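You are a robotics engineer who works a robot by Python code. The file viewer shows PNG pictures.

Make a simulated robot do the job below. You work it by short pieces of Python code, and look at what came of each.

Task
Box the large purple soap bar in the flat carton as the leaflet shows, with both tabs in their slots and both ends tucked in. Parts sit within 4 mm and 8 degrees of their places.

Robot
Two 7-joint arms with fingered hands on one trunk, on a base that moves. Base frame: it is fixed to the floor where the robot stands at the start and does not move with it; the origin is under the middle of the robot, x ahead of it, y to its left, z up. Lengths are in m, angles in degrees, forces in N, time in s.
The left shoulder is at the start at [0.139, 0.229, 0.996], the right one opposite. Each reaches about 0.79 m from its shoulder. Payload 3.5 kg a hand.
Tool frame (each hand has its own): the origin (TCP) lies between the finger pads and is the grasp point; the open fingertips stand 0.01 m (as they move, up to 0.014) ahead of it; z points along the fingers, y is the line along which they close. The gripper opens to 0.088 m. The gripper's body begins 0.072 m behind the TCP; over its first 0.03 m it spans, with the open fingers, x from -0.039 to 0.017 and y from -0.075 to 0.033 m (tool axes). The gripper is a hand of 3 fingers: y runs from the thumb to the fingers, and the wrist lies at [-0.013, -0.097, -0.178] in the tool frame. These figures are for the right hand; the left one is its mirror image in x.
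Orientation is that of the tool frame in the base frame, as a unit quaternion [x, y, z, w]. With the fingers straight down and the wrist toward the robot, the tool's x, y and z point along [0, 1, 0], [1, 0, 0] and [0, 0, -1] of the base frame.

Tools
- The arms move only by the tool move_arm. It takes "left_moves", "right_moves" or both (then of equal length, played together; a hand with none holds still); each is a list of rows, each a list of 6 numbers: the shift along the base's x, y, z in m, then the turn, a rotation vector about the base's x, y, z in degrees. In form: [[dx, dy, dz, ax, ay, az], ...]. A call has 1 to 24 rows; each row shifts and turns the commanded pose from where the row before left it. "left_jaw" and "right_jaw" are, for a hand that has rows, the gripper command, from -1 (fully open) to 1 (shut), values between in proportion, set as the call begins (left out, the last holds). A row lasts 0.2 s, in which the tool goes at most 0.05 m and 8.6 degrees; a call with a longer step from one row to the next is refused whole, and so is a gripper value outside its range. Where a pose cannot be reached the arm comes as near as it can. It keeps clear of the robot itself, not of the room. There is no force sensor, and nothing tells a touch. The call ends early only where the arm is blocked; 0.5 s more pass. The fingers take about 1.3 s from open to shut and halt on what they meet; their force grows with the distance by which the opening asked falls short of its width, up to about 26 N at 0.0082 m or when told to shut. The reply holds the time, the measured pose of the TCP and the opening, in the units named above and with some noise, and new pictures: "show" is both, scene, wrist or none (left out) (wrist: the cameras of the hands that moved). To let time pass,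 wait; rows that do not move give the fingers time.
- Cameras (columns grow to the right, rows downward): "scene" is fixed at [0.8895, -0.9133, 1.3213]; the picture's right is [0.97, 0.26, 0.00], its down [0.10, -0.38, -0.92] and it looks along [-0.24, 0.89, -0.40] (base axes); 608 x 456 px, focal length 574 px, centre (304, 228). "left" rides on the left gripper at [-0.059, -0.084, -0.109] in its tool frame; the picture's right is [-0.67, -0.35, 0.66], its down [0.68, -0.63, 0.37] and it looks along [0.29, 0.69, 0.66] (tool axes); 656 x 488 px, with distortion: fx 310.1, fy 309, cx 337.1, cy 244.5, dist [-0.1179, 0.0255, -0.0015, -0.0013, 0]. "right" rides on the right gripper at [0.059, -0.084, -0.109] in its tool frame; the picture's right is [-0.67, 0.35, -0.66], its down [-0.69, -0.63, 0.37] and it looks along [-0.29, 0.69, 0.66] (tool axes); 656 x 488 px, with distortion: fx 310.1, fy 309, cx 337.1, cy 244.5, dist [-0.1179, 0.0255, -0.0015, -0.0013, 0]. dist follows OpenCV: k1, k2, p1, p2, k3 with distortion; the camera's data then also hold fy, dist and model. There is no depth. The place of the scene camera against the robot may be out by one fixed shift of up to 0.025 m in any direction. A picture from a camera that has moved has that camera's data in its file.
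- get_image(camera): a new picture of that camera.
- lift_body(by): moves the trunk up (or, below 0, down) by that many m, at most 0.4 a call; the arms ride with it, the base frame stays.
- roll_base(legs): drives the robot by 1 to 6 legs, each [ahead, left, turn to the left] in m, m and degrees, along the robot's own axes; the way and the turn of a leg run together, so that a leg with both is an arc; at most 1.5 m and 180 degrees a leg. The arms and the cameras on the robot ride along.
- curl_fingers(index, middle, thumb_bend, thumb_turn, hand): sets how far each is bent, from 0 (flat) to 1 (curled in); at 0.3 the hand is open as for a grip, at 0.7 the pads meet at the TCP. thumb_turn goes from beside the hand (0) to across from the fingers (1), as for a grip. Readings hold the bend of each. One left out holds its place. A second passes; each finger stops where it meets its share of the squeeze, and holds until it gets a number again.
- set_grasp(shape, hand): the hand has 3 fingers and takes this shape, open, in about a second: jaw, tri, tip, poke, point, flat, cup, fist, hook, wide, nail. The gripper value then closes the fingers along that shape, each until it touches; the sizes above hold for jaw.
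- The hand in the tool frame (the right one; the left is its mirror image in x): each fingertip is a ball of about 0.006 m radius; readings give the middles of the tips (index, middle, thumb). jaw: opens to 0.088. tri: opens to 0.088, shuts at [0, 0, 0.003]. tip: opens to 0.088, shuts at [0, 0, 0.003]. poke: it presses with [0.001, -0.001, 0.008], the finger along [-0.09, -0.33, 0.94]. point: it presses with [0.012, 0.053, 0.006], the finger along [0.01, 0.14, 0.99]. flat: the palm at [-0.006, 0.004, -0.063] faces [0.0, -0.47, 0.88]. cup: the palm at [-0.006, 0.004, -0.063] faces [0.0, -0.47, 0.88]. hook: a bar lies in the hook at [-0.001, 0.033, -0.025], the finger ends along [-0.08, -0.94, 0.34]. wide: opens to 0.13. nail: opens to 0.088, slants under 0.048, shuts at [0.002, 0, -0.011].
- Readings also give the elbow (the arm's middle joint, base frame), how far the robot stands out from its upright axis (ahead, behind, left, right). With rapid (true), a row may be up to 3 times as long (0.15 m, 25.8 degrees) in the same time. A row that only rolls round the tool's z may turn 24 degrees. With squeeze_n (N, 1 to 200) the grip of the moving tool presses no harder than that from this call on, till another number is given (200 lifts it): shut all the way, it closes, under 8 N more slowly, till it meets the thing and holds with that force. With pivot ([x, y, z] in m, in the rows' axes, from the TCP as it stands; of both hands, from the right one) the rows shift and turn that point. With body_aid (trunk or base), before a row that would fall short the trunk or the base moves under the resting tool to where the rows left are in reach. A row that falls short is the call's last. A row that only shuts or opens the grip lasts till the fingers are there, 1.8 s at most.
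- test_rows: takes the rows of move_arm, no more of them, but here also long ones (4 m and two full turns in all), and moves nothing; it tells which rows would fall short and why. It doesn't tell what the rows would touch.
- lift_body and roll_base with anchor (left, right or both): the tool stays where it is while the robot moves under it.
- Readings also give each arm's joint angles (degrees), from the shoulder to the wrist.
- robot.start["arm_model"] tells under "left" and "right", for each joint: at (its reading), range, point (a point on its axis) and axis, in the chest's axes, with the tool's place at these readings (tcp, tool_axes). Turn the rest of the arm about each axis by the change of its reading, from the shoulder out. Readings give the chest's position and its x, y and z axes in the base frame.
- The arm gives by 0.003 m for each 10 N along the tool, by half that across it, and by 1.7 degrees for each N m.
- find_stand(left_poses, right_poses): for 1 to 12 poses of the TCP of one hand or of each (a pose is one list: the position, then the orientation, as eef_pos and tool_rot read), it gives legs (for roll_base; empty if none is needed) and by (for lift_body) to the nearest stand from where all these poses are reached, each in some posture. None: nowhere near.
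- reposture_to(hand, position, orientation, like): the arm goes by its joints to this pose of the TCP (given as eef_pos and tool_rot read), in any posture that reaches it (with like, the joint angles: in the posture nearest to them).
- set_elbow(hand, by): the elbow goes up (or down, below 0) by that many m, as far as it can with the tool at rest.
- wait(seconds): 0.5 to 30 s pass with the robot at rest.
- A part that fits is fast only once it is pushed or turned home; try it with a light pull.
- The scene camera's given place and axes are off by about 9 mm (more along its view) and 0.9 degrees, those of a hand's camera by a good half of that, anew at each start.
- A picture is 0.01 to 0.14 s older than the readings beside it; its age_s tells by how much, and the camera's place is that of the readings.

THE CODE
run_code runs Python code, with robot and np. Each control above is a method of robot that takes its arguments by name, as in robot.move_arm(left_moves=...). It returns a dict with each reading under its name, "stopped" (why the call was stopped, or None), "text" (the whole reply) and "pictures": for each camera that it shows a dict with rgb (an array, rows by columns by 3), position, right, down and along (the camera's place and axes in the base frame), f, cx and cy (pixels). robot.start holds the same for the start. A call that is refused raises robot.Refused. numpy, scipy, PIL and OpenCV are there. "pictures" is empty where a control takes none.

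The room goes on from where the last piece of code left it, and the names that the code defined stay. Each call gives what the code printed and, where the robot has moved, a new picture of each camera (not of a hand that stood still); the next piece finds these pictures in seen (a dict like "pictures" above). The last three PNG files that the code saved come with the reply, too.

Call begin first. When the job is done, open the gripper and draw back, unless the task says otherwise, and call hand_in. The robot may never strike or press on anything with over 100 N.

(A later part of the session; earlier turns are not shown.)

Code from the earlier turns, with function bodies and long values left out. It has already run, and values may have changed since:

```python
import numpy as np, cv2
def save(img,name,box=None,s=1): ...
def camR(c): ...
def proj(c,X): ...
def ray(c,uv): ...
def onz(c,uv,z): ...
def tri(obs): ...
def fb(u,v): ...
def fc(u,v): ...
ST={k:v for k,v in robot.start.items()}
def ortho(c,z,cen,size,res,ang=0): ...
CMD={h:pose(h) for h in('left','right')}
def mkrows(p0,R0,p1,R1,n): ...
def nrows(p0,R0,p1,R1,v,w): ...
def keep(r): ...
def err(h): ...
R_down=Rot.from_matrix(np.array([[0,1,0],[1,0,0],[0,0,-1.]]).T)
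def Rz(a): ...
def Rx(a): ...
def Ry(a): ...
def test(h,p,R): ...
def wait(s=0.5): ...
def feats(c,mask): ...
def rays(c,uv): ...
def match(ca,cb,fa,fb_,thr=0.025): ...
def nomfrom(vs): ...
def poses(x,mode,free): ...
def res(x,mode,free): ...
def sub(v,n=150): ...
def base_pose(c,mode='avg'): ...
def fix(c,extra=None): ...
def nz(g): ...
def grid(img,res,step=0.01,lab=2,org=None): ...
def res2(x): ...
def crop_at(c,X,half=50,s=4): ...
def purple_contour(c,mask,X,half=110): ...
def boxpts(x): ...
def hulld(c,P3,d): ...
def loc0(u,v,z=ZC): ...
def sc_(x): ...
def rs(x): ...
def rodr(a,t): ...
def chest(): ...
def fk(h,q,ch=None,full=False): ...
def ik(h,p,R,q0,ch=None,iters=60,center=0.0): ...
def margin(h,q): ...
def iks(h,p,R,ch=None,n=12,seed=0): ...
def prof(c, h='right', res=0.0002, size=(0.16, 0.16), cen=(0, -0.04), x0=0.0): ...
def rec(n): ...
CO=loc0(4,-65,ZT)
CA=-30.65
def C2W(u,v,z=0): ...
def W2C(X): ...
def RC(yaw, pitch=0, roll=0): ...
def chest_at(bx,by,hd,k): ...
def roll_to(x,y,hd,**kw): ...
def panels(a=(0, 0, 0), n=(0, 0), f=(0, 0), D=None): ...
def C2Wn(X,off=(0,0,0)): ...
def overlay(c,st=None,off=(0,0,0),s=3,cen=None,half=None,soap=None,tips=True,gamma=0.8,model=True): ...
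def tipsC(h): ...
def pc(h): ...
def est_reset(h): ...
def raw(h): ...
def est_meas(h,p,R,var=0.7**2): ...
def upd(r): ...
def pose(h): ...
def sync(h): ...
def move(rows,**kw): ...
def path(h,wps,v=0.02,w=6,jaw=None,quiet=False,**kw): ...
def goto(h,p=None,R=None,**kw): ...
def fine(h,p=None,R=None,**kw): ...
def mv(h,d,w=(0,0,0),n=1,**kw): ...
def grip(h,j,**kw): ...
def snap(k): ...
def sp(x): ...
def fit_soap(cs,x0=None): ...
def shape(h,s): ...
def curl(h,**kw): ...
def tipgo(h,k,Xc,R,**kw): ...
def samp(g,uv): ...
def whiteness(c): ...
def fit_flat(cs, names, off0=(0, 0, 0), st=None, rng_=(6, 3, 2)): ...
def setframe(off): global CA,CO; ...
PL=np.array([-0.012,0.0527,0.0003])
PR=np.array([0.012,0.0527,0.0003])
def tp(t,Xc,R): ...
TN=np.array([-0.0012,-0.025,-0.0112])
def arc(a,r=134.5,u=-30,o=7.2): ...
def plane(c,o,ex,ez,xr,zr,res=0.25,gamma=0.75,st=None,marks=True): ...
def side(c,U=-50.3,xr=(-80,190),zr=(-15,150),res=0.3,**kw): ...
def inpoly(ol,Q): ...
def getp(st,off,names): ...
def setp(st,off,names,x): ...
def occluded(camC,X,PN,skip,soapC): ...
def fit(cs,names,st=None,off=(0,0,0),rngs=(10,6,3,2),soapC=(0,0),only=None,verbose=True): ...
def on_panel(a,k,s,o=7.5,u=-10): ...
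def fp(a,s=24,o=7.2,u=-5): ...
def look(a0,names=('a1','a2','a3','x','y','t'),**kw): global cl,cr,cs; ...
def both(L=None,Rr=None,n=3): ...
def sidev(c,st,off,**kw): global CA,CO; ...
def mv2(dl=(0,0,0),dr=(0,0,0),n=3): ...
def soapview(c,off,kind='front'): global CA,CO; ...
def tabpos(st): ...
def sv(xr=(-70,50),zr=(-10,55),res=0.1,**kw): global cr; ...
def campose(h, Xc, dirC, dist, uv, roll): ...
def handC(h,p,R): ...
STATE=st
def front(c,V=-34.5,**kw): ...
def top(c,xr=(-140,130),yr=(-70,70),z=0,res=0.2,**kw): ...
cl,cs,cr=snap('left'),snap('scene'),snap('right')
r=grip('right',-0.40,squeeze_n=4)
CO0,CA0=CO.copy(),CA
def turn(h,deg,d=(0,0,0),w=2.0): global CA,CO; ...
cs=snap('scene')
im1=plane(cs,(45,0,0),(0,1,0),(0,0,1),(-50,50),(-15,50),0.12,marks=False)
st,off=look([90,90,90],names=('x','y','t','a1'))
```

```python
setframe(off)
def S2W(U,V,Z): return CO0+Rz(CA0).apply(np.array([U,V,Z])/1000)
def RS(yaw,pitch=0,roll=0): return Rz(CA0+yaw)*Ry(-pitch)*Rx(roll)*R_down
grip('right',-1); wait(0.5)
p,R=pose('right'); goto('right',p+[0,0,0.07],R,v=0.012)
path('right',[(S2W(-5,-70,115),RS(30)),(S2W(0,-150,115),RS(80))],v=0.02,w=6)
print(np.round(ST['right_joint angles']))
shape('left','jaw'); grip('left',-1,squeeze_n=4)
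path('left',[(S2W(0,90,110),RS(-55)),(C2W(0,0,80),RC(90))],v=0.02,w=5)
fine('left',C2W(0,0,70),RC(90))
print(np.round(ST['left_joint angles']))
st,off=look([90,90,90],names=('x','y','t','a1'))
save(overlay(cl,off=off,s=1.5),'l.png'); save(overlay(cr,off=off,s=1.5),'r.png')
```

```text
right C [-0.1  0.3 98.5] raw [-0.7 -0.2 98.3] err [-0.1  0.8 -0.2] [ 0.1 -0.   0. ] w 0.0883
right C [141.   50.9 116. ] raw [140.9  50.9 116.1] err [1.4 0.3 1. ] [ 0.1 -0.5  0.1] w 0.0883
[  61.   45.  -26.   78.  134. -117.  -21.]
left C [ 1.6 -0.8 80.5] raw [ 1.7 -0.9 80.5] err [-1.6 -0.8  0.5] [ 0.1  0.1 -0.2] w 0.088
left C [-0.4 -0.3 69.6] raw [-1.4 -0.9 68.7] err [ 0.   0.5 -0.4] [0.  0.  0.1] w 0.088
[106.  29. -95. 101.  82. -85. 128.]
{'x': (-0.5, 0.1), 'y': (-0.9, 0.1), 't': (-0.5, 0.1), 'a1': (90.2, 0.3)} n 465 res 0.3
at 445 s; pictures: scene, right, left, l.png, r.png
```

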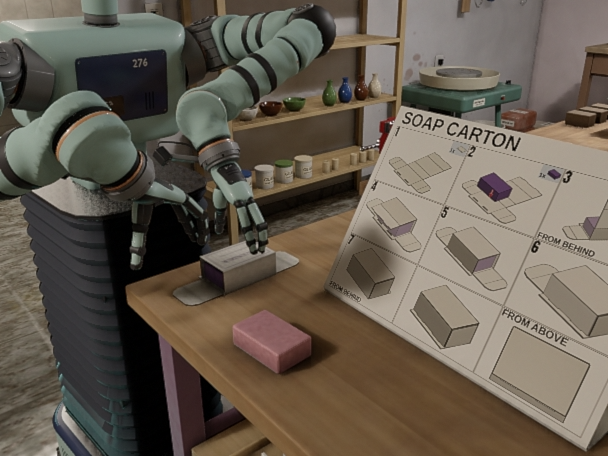

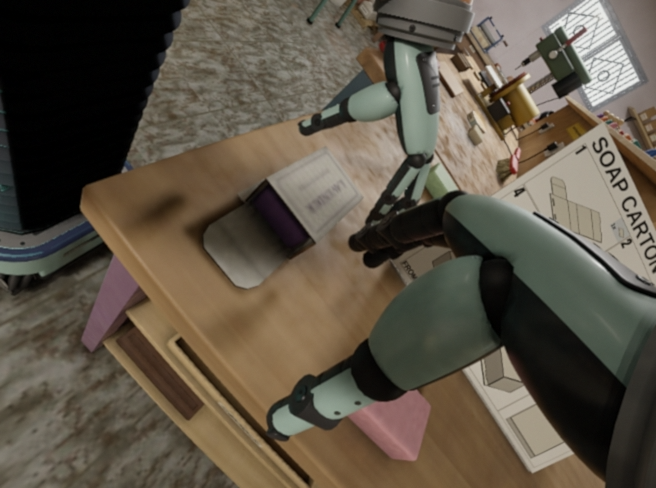

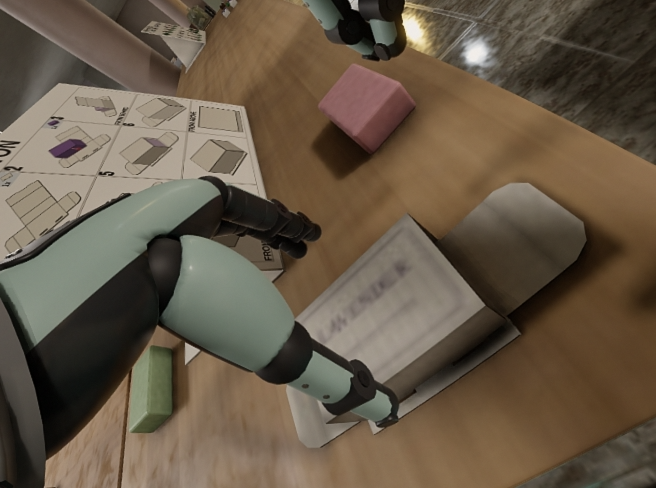

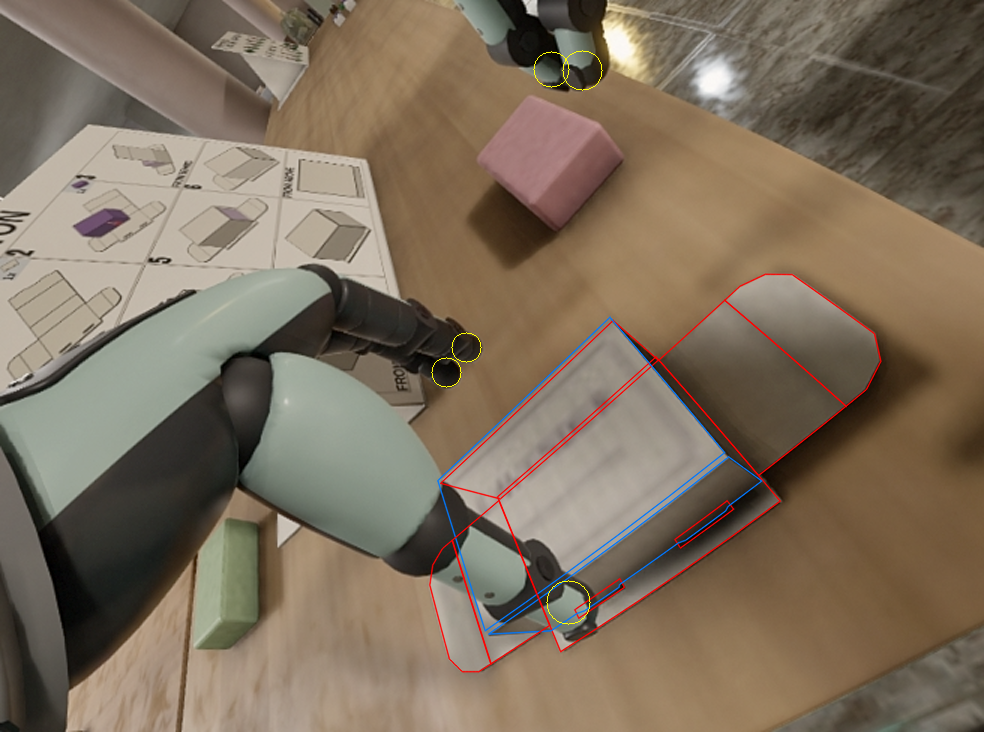

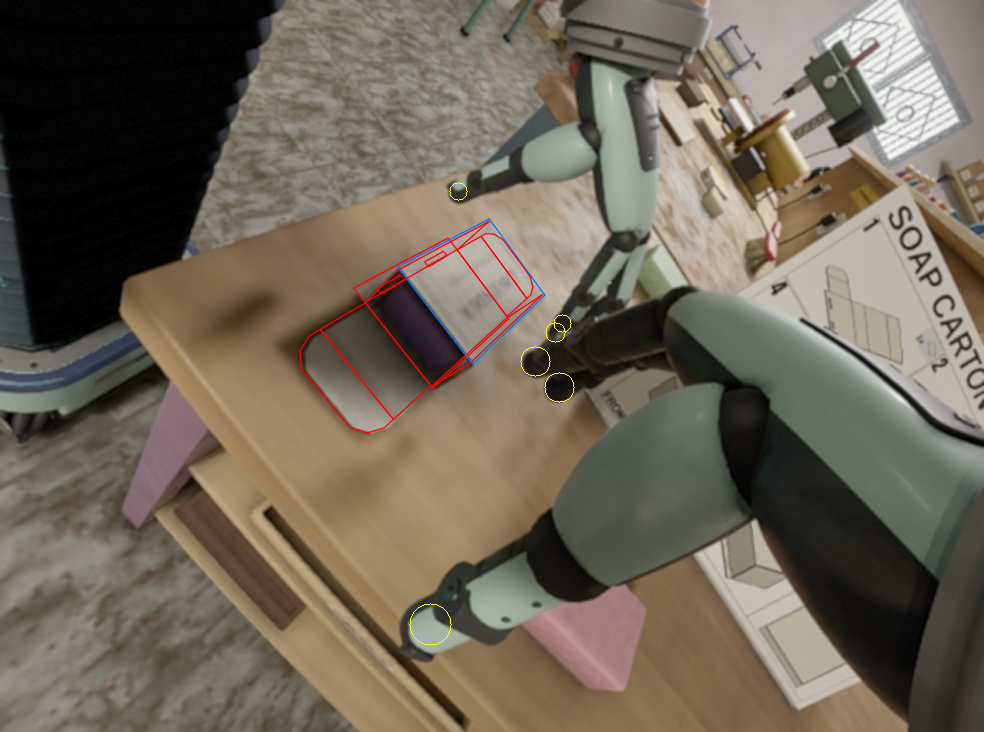

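```python
setframe(off)
goto('left',C2W(0,0.3,30),RC(90),v=0.008)
r=grip('left',-0.40,squeeze_n=4); wait(1.0); print(ST['left_width'])
tgt=S2W(-8,0,0); d=tgt-CO; d[2]=0
turn('left',(CA0-180)-CA,d)
st,off=look([90,90,90],names=('x','y','t','a1'))
setframe(off)
panels0=panels; FLIP=True
def panels(a=(0,0,0),n=(0,0),f=(0,0),D=None):
    if not FLIP: return panels0(a,n,f,D)
    S=np.array([-1,-1,1.]); ren={'n1':'f1','n2':'f2','f1':'n1','f2':'n2'}
    return [(ren.get(nm,nm),o*S,e*S,t*S,nn*S,ol) for nm,o,e,t,nn,ol in panels0(a,f,n,D)]
CA=CA+180
print(CO,CA)
save(overlay(cl,s=1.5),'l.png'); save(overlay(cr,s=1.5),'r.png')
```

```text
left C [ 0.3  0.2 30.2] raw [ 1.   0.1 30.5] err [-0.2 -0.2  0.2] [-0.  -0.1 -0.1] w 0.088
0.073
left [-4.   0.7 30. ] 0.0683 [ 96.  37. -96.  92. 102. -35.   9.]
{'x': (-5.4, 0.1), 'y': (-0.5, 0.1), 't': (-0.0, 0.1), 'a1': (89.9, 0.3)} n 526 res 0.37
[ 0.5726 -0.1562  0.86  ] -13.905959591434879
at 457 s; pictures: scene, left, l.png, r.png
```

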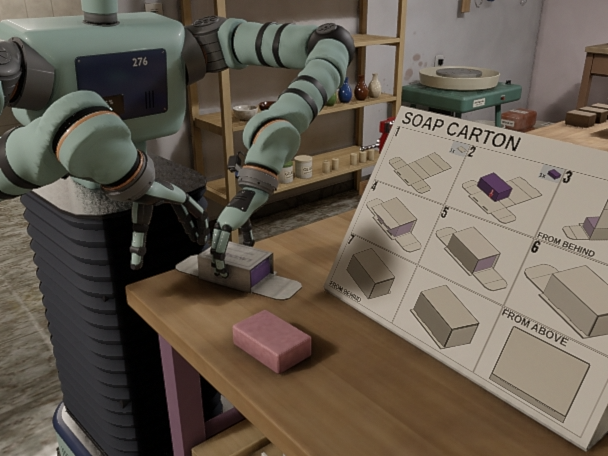

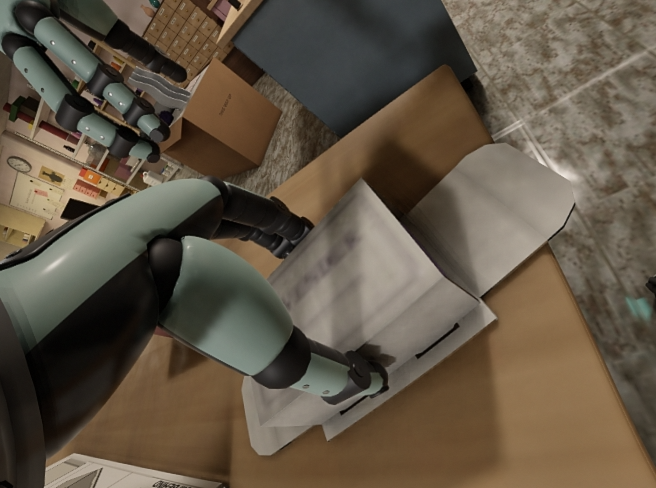

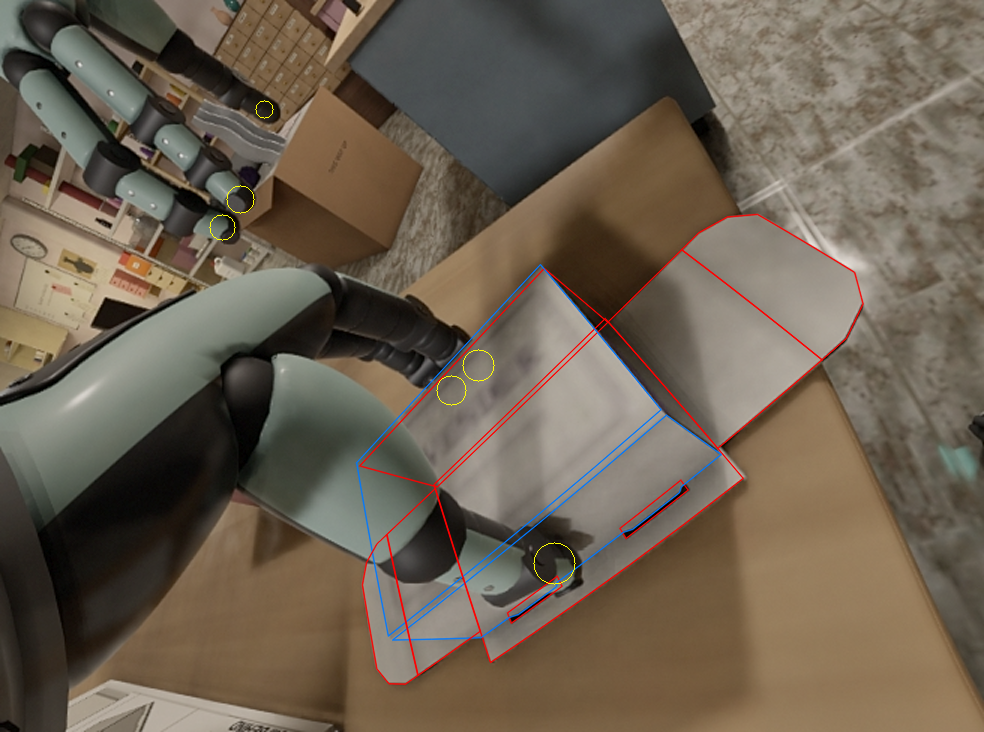

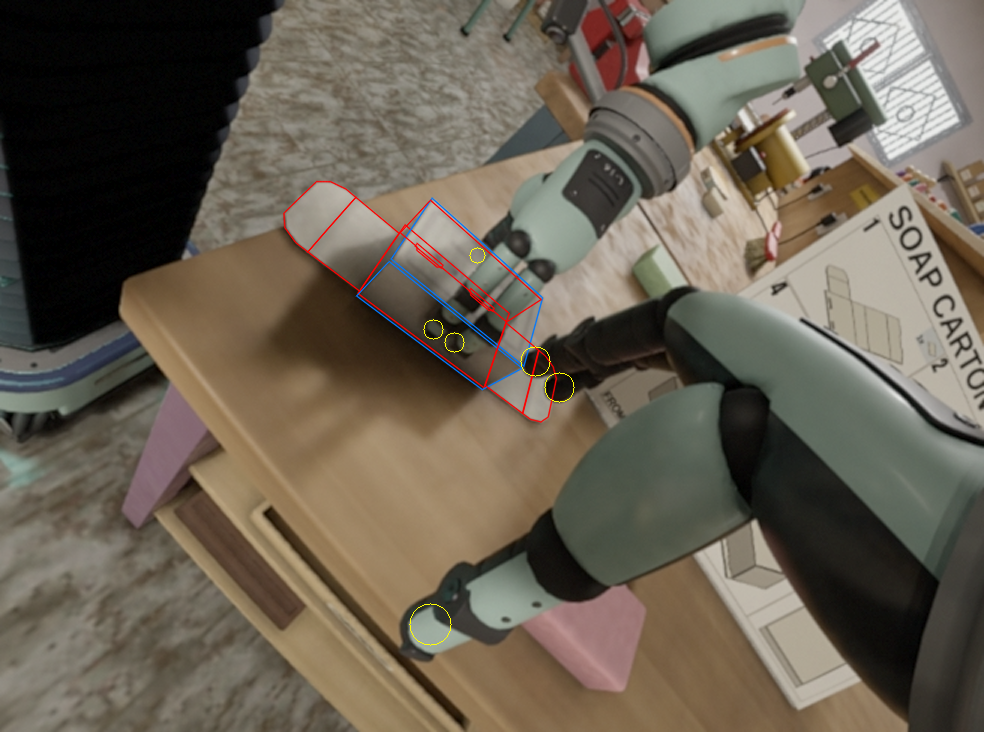

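```python
turn('left',0,Rz(CA).apply([-0.006,0,0]))
grip('left',-1); wait(0.5)
goto('left',C2W(0,0,90),RC(-90),v=0.012)
st,off=look([90,90,90],names=('x','y','t','a1')); setframe(off)
shape('right','point')
goto('left',C2W(-90,60,90),RC(-90,15,20),v=0.02,w=5)
shape('left','nail'); grip('left',0.2,squeeze_n=12); curl('left',index=1.0,middle=1.0)
print(ST['left_fingertips'],ST['left_bend'],np.round(ST['left_joint angles'])); print(tipsC('left').round(1))
goto('right',*tp(PR,(-60,-70,50),RC(85)))
cl,cs,cr=snap('left'),snap('scene'),snap('right')
save(overlay(cr,s=2),'r.png'); save(overlay(cs,s=5,cen=C2W(-70,0,60),half=90),'s.png')
```

```text
left [-1.9 -0.7 29.7] 0.0686 [ 96.  37. -96.  94. 100. -34.  12.]
left C [-0.1  0.1 90.3] raw [-0.1  0.2 90.6] err [-0.   0.1  0.3] [-0.2  0.1 -0. ] w 0.0872
{'x': (-0.8, 0.1), 'y': (1.1, 0.1), 't': (0.5, 0.1), 'a1': (90.1, 0.4)} n 537 res 0.5
left C [-90.1  60.4  90.5] raw [-90.1  60.5  90.6] err [0.  0.4 0.5] [ 0.3 -0.2  0.2] w 0.0872
[[-0.0059, 0.0043, -0.0192], [0.0091, -0.0063, -0.0475], [-0.0009, -0.0236, -0.0105]] [0.79, 1.0, 0.43, 1.0] [ 87.  51. -88. 138.  38. -62.  72.]
[[-102.2   60.2  107. ]
 [ -97.9   78.5  135.1]
 [ -94.6   85.6   93.7]]
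right C [ -52.4 -123.2   50.9] raw [ -52.2 -123.1   51.3] err [0.3 0.2 0.6] [-0.1  0.1 -0. ] w 0.0807
at 471 s; pictures: scene, right, left, r.png, s.png
```

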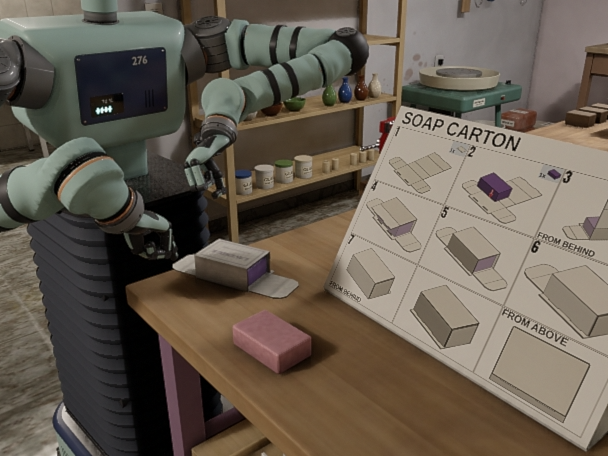

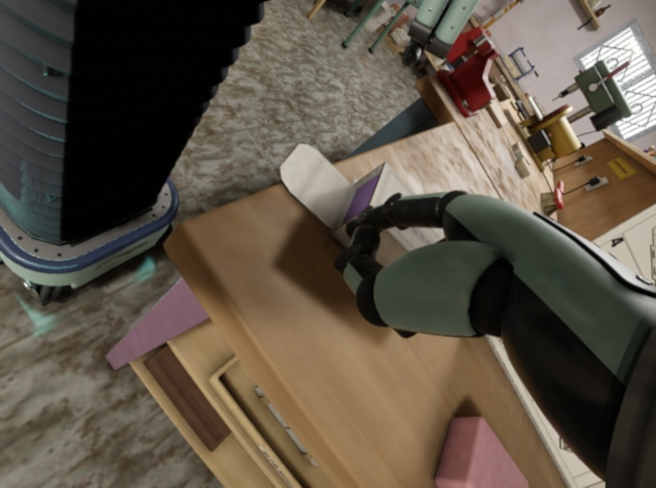

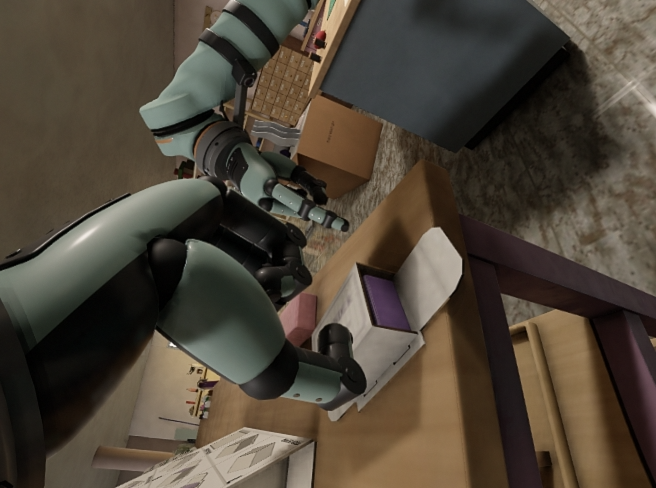

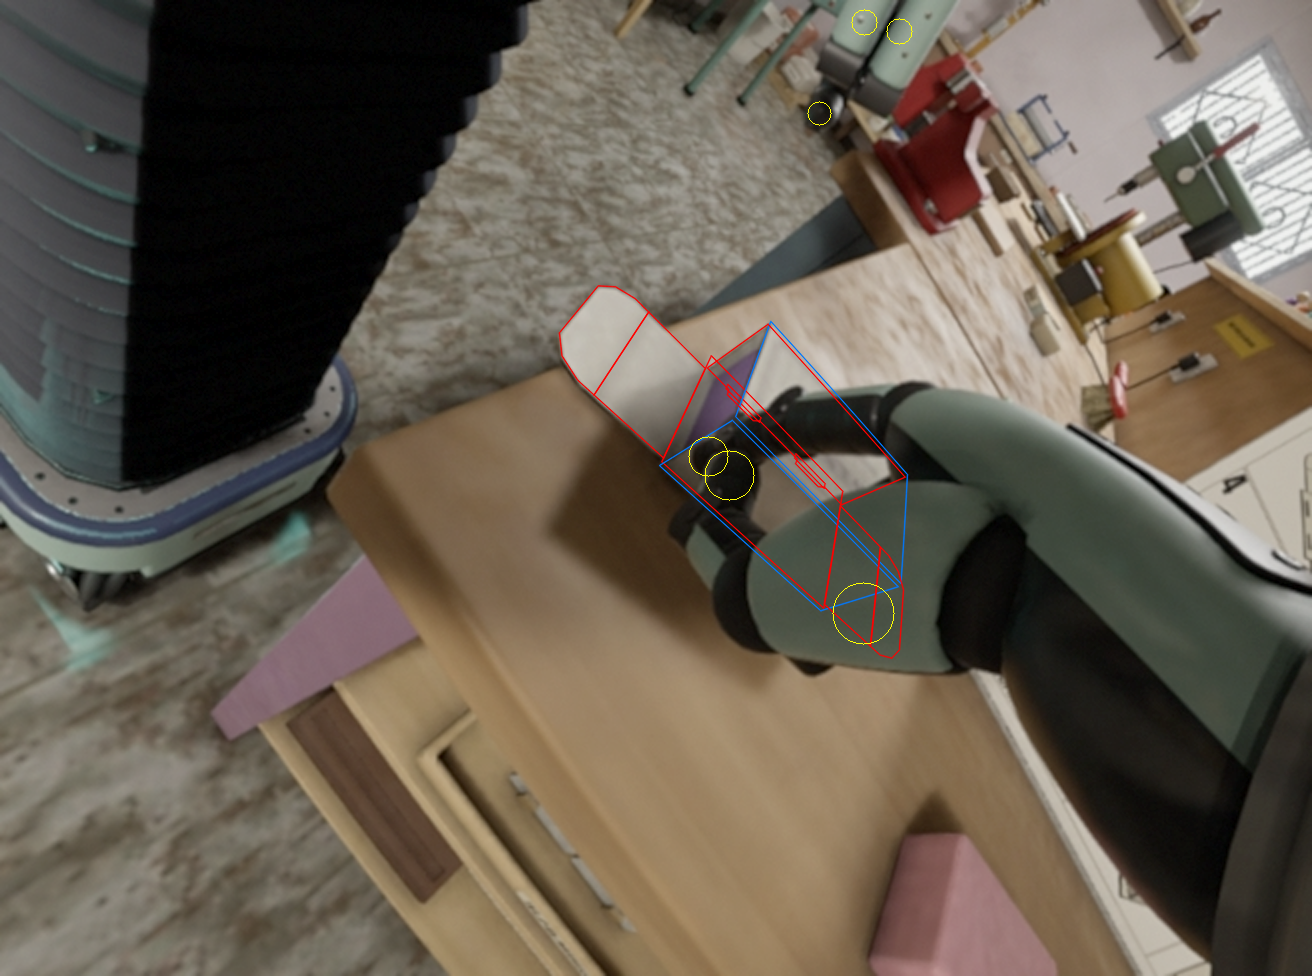

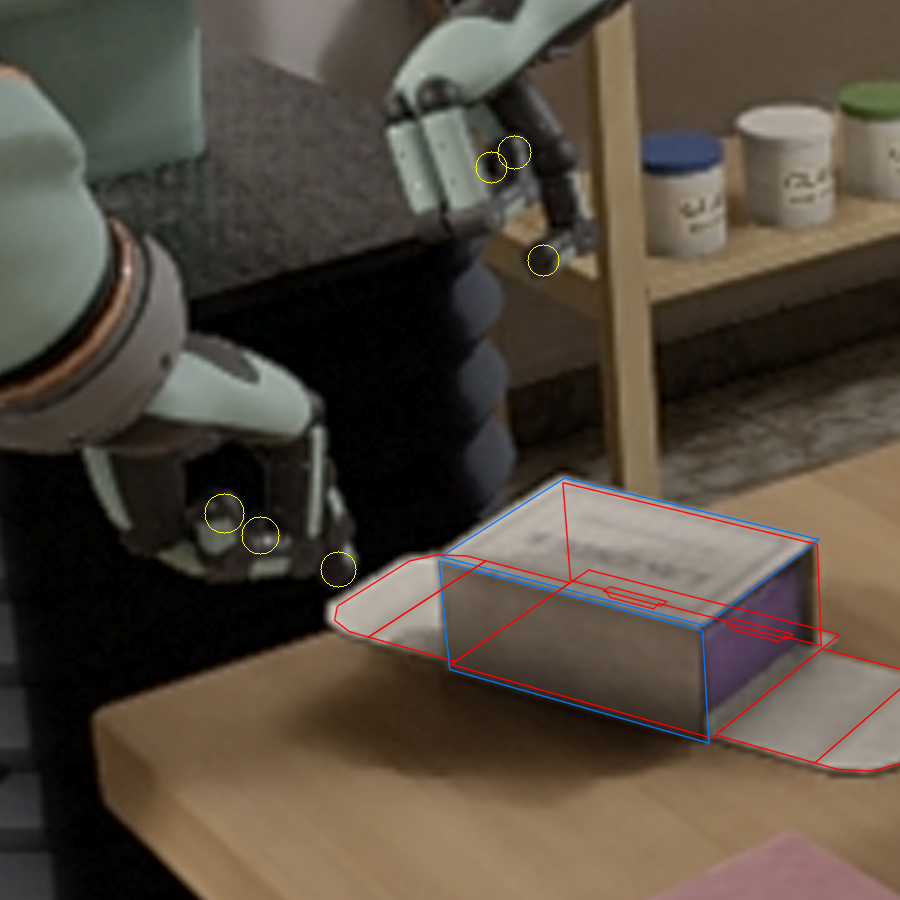

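```python
print(ST['left_fingertips'],ST['left_bend'])
print([k for k in ST if 'base' in k or 'chest' in k or 'body' in k])
LP=[tp(TN,(-103,14,-8),RC(-90,28,22)),tp(TN,(-103,50,-8),RC(-90,28,22)),tp(TN,(-88,14,17),RC(-90,28,22)),tp(PL,(-97,3,20),RC(-90,0,20)),tp(PL,(-60,0,25),RC(-90,0,20)),tp(PL,(-80,0,25),RC(-80,0,35)),(C2W(0,0,30),RC(-90))]
RP=[tp(PR,(-68,-18,8),RC(75,5,0)),tp(PR,(-5,-10,46),RC(90)),tp(PR,(-30,-10,46),RC(90)),(C2W(0,0,30),RC(90))]
hd=np.radians(-30.8); fw=np.array([np.cos(hd),np.sin(hd),0]); lf=np.array([-np.sin(hd),np.cos(hd),0])
for back,left,up in [(0,0,0),(0.08,0,0),(0.12,0,0),(0.08,0.05,0),(0.12,0.05,0),(0.12,-0.05,0),(0.16,0,0)]:
    sh=fw*back-lf*left-np.array([0,0,up]); out=[]
    for h,PP in(('left',LP),('right',RP)):
        q=np.array(ST[h+'_joint angles'],float); m=[]
        for p,R in PP:
            q,e=ik(h,p+sh,R,q,None,center=0.3); m.append((round(margin(h,q)),round(q[5])) if e<1e-3 else None)
        out.append(m)
    print(back,left,up,out)
```

```text
[[-0.0036, -0.0089, -0.0446], [0.0091, -0.0063, -0.0475], [-0.0009, -0.0236, -0.0105]] [0.96, 1.0, 0.43, 1.0]
['chest position', 'chest axes']
0 0 0 [[(26, -52), (21, -49), (25, -51), (18, -79), (23, -74), (17, -107), (52, -62)], [(42, -92), (37, -105), (36, -102), (44, -98)]]
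0.08 0 0 [[(41, -36), (35, -35), (40, -36), (33, -59), (40, -58), (30, -88), (47, -66)], [(48, -100), (39, -118), (41, -116), (41, -110)]]
0.12 0 0 [[(49, -28), (43, -28), (49, -28), (42, -50), (50, -52), (38, -79), (39, -71)], [(50, -104), None, (25, -127), None]]
0.08 0.05 0 [[(47, -39), (41, -39), (47, -39), (40, -63), (47, -62), (38, -90), (38, -66)], [(44, -103), (41, -121), (36, -118), (43, -113)]]
0.12 0.05 0 [[(47, -31), (49, -32), (48, -31), (49, -54), (52, -55), (46, -81), (29, -69)], [(46, -108), None, (26, -133), (21, -120)]]
0.12 -0.05 0 [[(44, -24), (39, -23), (44, -24), (38, -45), (46, -47), (32, -76), (47, -72)], [(47, -100), None, (14, -117), None]]
0.16 0 0 [[(53, -20), (53, -20), (55, -19), (53, -42), (58, -48), (47, -71), None], [(43, -107), None, None, None]]
at 471 s; pictures: none, as the robot has not moved
```

```python
r=upd(robot.roll_base(legs=[[-0.05,0,0]])); sync('left'); sync('right'); wait(0.5)
print(ST['robot x, y, heading'],pc('left'),pc('right'))
RH=RC(-90,28,22)
fine('left',*tp(TN,(-112,62,30),RH),v=0.02,w=4)
RA=RC(75,5,0)
path('right',[tp(PR,(-75,-45,45),RA)],v=0.015,w=4)
fine('right',*tp(PR,(-70,-18,22),RA),v=0.01)
st,off=look([90,90,90],names=('x','y','t'))
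print(tipsC('left').round(1),tipsC('right').round(1))
save(overlay(cr,off=off,s=2),'r.png'); save(overlay(cl,off=off,s=2),'l.png'); save(overlay(cs,off=off,s=5,cen=C2W(-70,0,40),half=90),'s.png')
```

```text
[0.1326, 0.1606, -31.1] [-137.7   75.2   91.6] [-102.4 -110.4   52.7]
left C [-106.5   34.9   32.6] raw [-106.2   34.    31.8] err [ 0.1 -0.4 -0.4] [-0. -0. -0.] w 0.0268
right C [-76.4 -98.4  41. ] raw [-75.6 -97.9  41.5] err [0.7 0.3 0.3] [-0.   0.1 -0.1] w 0.0807
right C [-71.6 -71.4  17.6] raw [-70.3 -70.1  17.1] err [ 0.5  0.3 -0.1] [ 0.  -0.   0.1] w 0.0807
{'x': (-1.0, 0.1), 'y': (1.6, 0.2), 't': (-0.4, 0.2)} n 368 res 0.5
[[-128.6   59.1   68.9]
 [-116.1   63.    71.6]
 [-111.7   60.8   30.3]] [[-69.4 -17.3  22.1]
 [-65.9 -81.9  64.8]
 [-79.6 -43.7  41.5]]
at 479 s; pictures: scene, right, left, r.png, l.png, s.png
```

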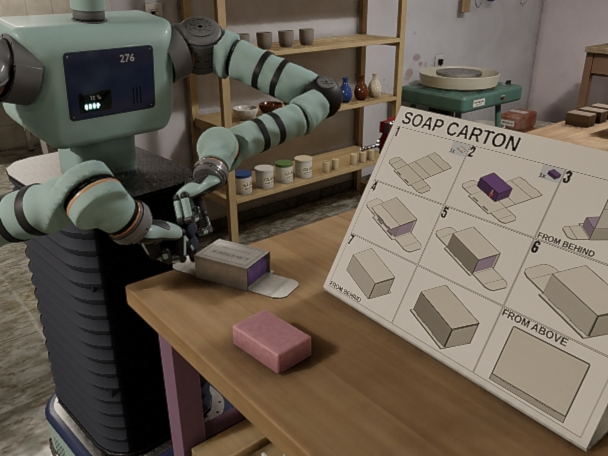

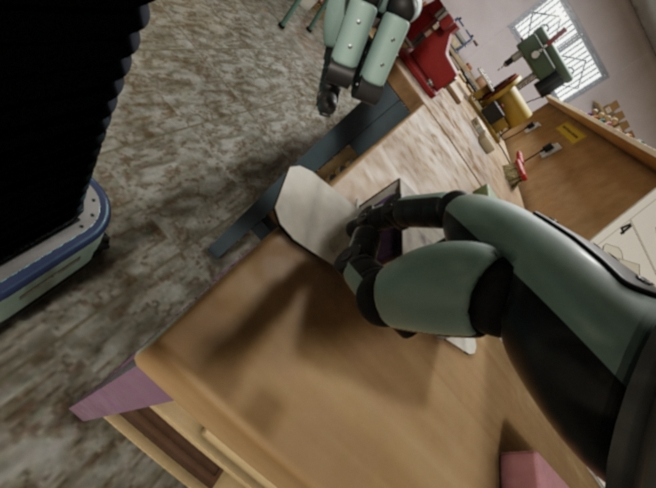

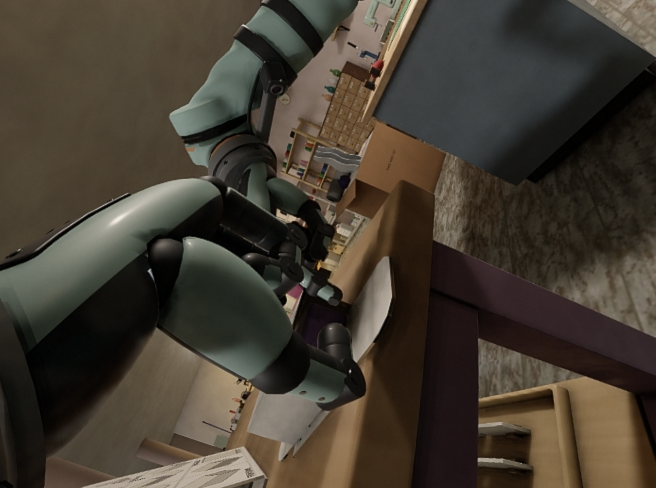

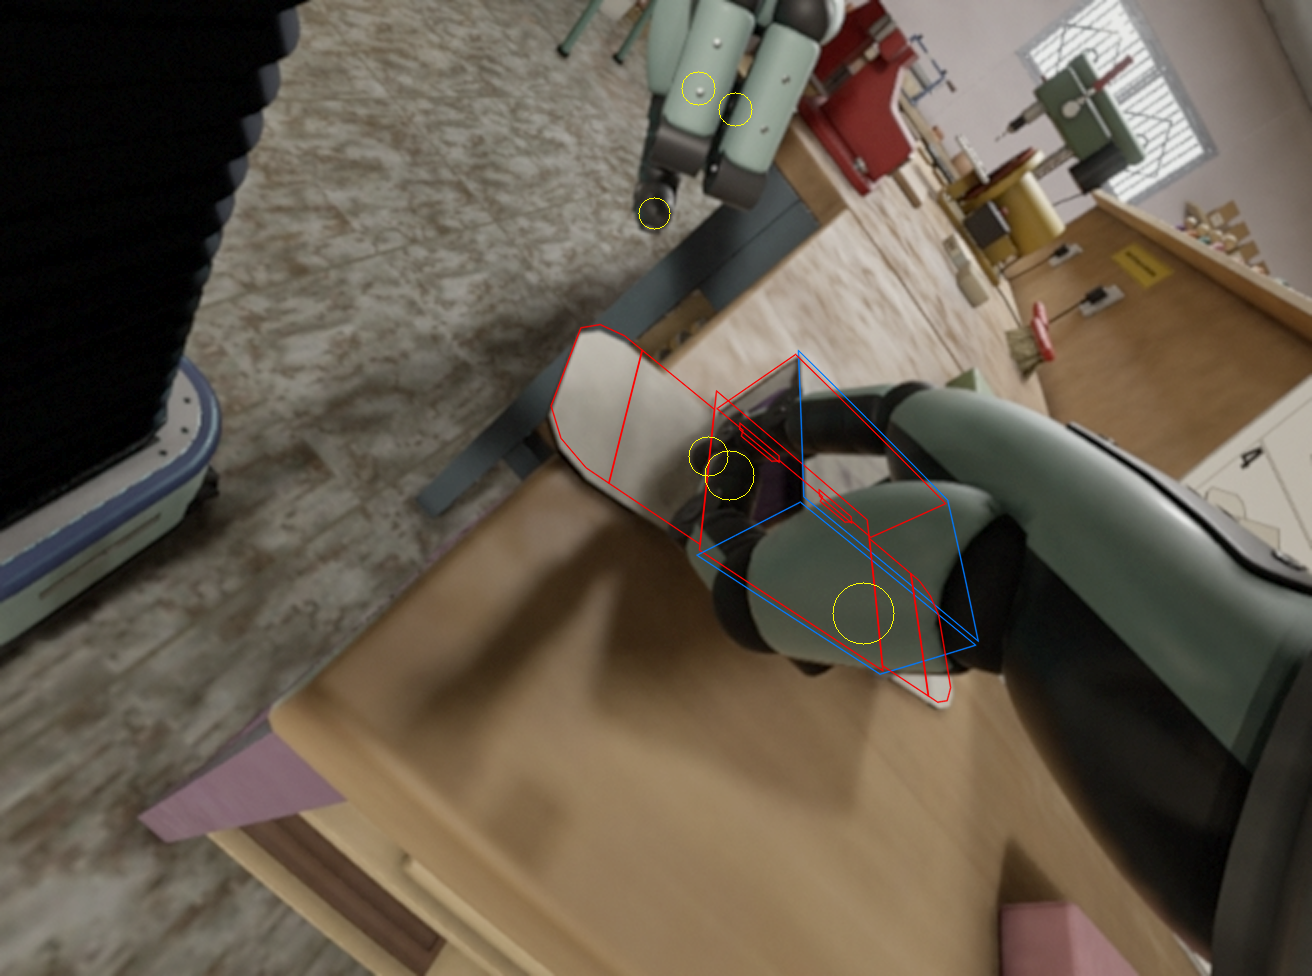

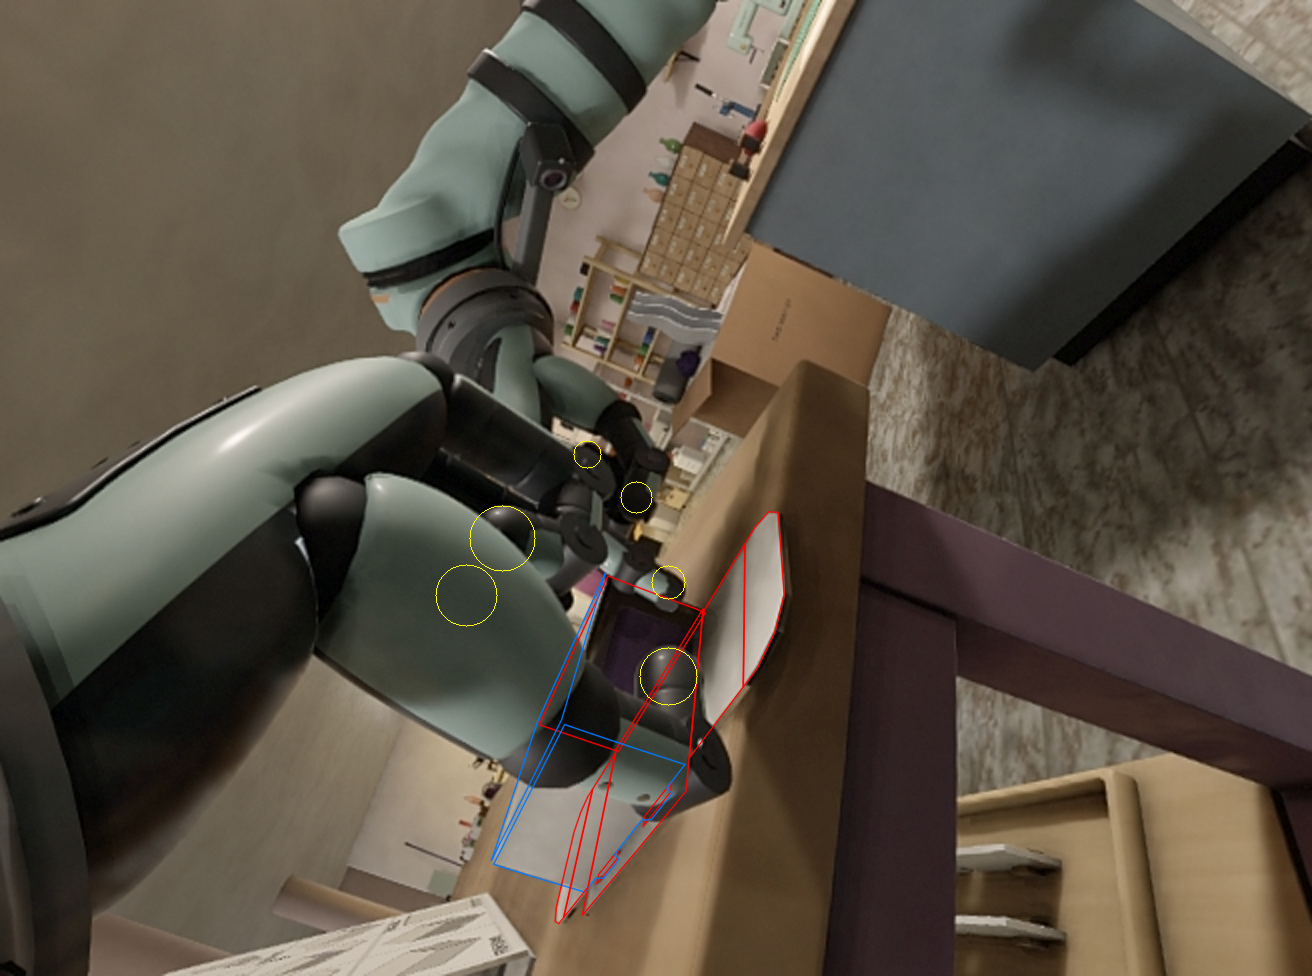

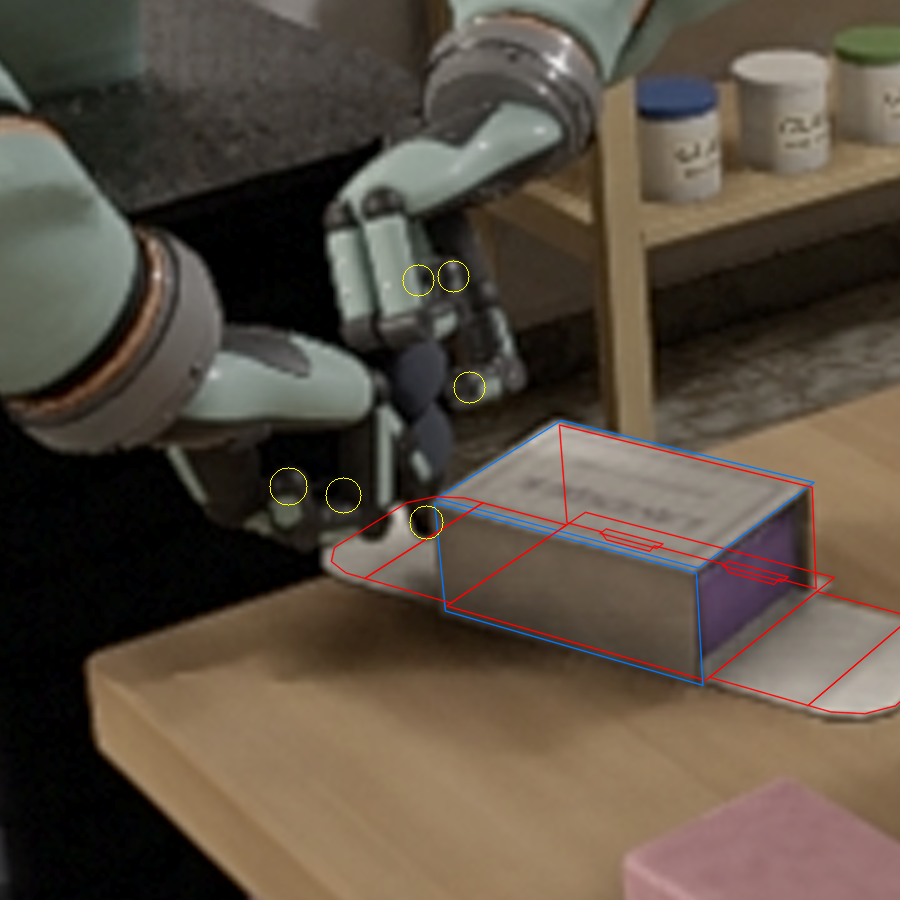

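```python
st,off=fit([cr],['x','y','t']); 
def defl(h,i=0):
    ref={'left':PL,'right':PR}[h] if i==0 else TN
    p,R=pose(h); d=np.array(ST[h+'_fingertips'][i])-ref
    return (Rz(-CA).apply(R.apply(d))*1000).round(1)
goto('right',*tp(PR,(-69,-15,12),RA),v=0.005); print(defl('right'),tipsC('right')[0].round(1))
for dz in(-3,-3,-3):
    mv('right',(0,0,dz),n=2); print(defl('right'),tipsC('right')[0].round(1),W2C(raw('right')[0]).round(1),pc('right'))
fine('left',*tp(TN,(-106,55,-10),RH),v=0.01)
cl,cs,cr=snap('left'),snap('scene'),snap('right')
st,off=fit([cr],['x','y','t']); print(tipsC('left')[2].round(1))
save(overlay(cr,s=4,cen=C2W(-85,10,15),half=130),'r.png'); save(overlay(cl,s=4,cen=C2W(-85,10,15),half=130),'l.png')
```

```text
{'x': (-0.9, 0.2), 'y': (-1.8, 0.2), 't': (-0.4, 0.1)} n 120 res 0.31
right C [-71.  -69.1   8. ] raw [-70.9 -69.9   9.2] err [-0.  -0.2  0.3] [0. 0. 0.] w 0.0807
[0.  0.1 0.5] [-69.  -15.2  12.8]
[0.  0.1 0.5] [-69.  -15.3  10. ] [-70.7 -69.7   5.6] [-70.9 -69.2   5.1]
[0.  0.1 0.5] [-69.1 -15.3   7. ] [-71.2 -69.1   2.2] [-71.  -69.2   2.1]
[1.2 1.3 0.3] [-67.8 -14.    4.6] [-70.5 -69.1   2.3] [-70.9 -69.2  -0.2]
left C [-100.7   28.3   -7. ] raw [-99.2  28.4  -7.9] err [0. 0. 0.] [0. 0. 0.] w 0.0268
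{'x': (-0.4, 0.2), 'y': (-3.5, 0.2), 't': (-0.1, 0.2)} n 108 res 0.29
[-105.6   54.    -9.4]
at 484 s; pictures: scene, right, left, r.png, l.png
```

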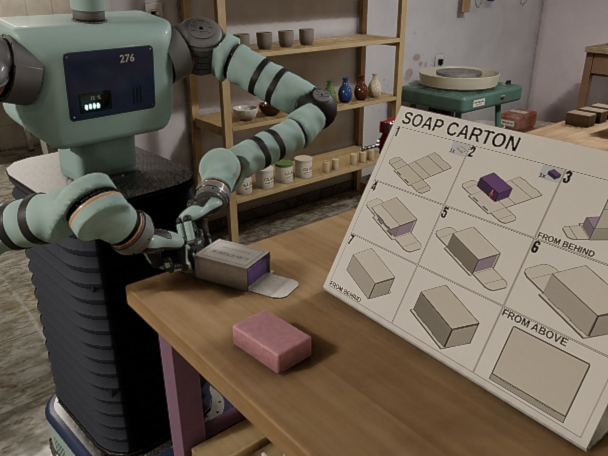

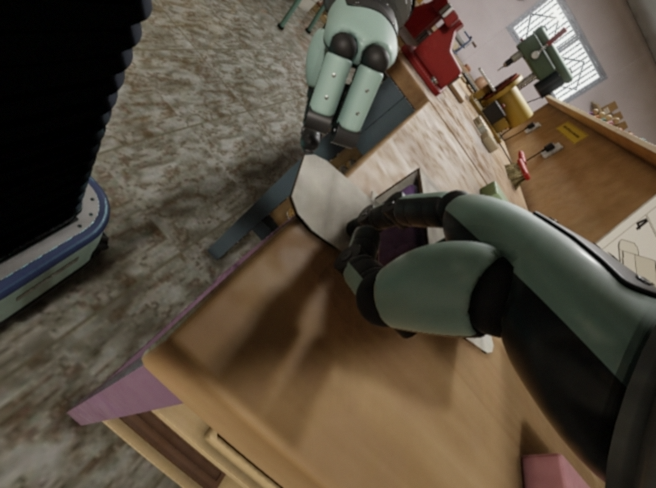

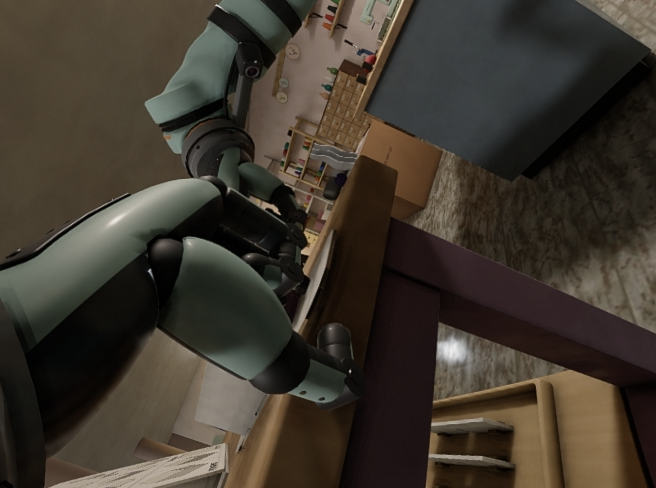

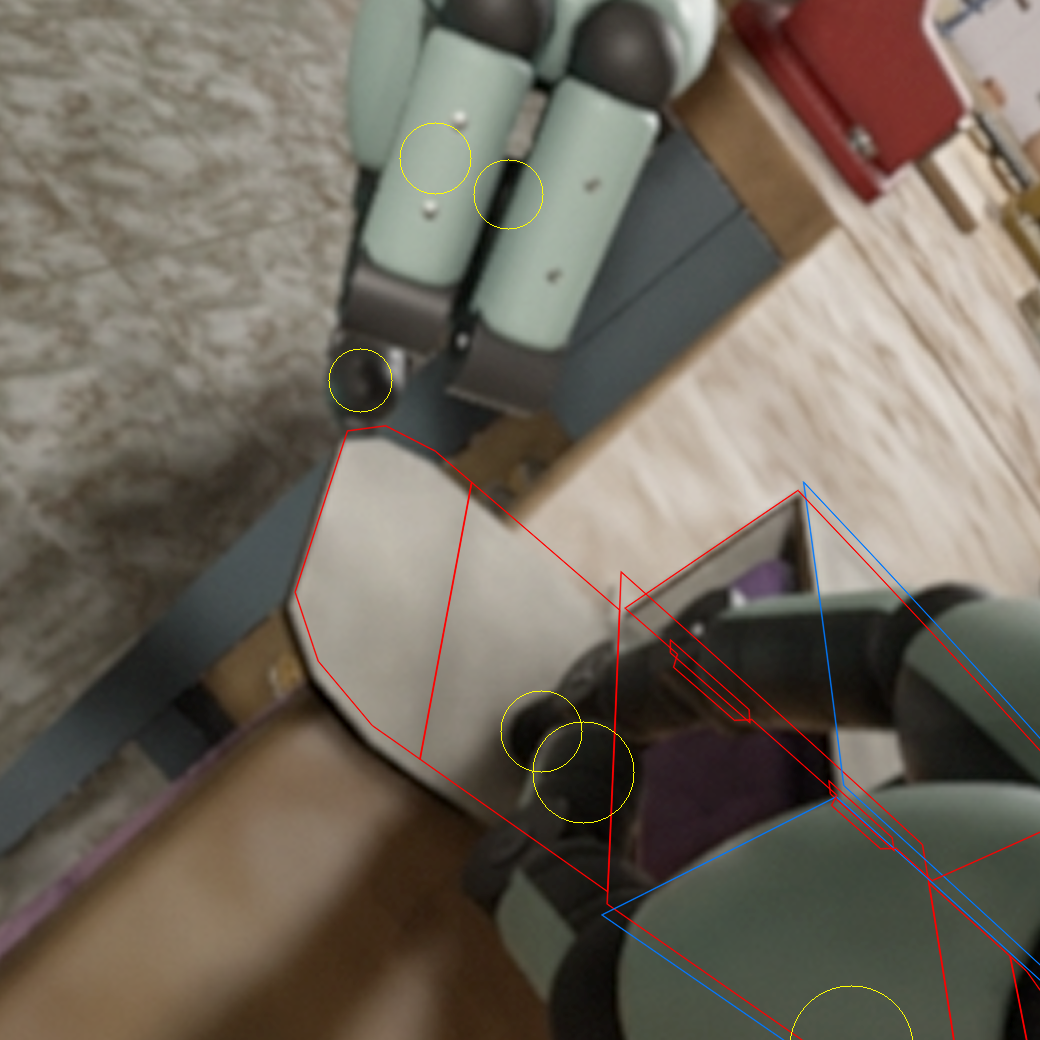

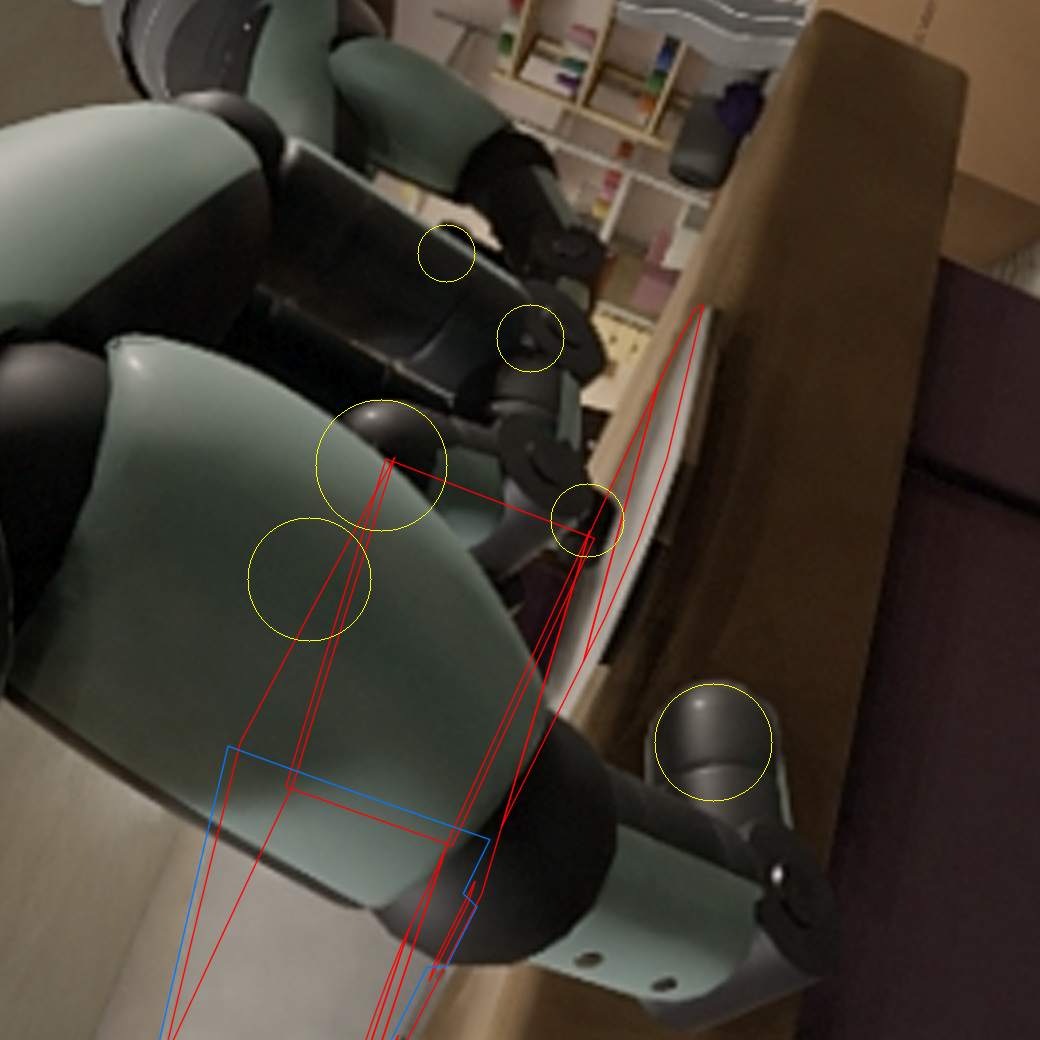

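```python
def tongue_pt(th,ph,s,V,r=7.0):
    a=np.radians(th); b=np.radians(th+ph)
    U=-50.6-36*np.cos(a)-s*np.cos(b)-r*np.sin(b); Z=1+36*np.sin(a)+s*np.sin(b)-r*np.cos(b)
    return np.array([U,V,Z])
TN=np.array(ST['left_fingertips'][2])
mv('right',(0,0,-1),n=1)
goto('left',*tp(TN,(-103.5,16,-9.5),RH),v=0.008)
path('left',[tp(TN,tongue_pt(0,p,16.5,16),RH) for p in(0,12,24,35)],v=0.003)
print(defl('left',2),defl('right'),W2C(raw('right')[0]).round(1))
cl,cs,cr=snap('left'),snap('scene'),snap('right')
st=dict(STATE,n=[0,35])
save(overlay(cr,st,s=4,cen=C2W(-85,10,15),half=130),'r.png'); save(overlay(cl,st,s=4,cen=C2W(-85,10,15),half=130),'l.png')
```

```text
left C [-98.   -9.9  -6.6] raw [-96.7 -10.3  -5.4] err [ 0.6 -0.3  0.6] [-0. -0. -0.] w 0.0268
left C [-99.   -9.9   7.1] raw [-98.6 -10.2   7.2] err [ 0.2 -0.2  0. ] [-0.1 -0.  -0. ] w 0.0279
[-0.6  0.7 -0.9] [ 1.   0.7 -0.6] [-71.6 -67.5   1.5]
at 488 s; pictures: scene, right, left, r.png, l.png
```

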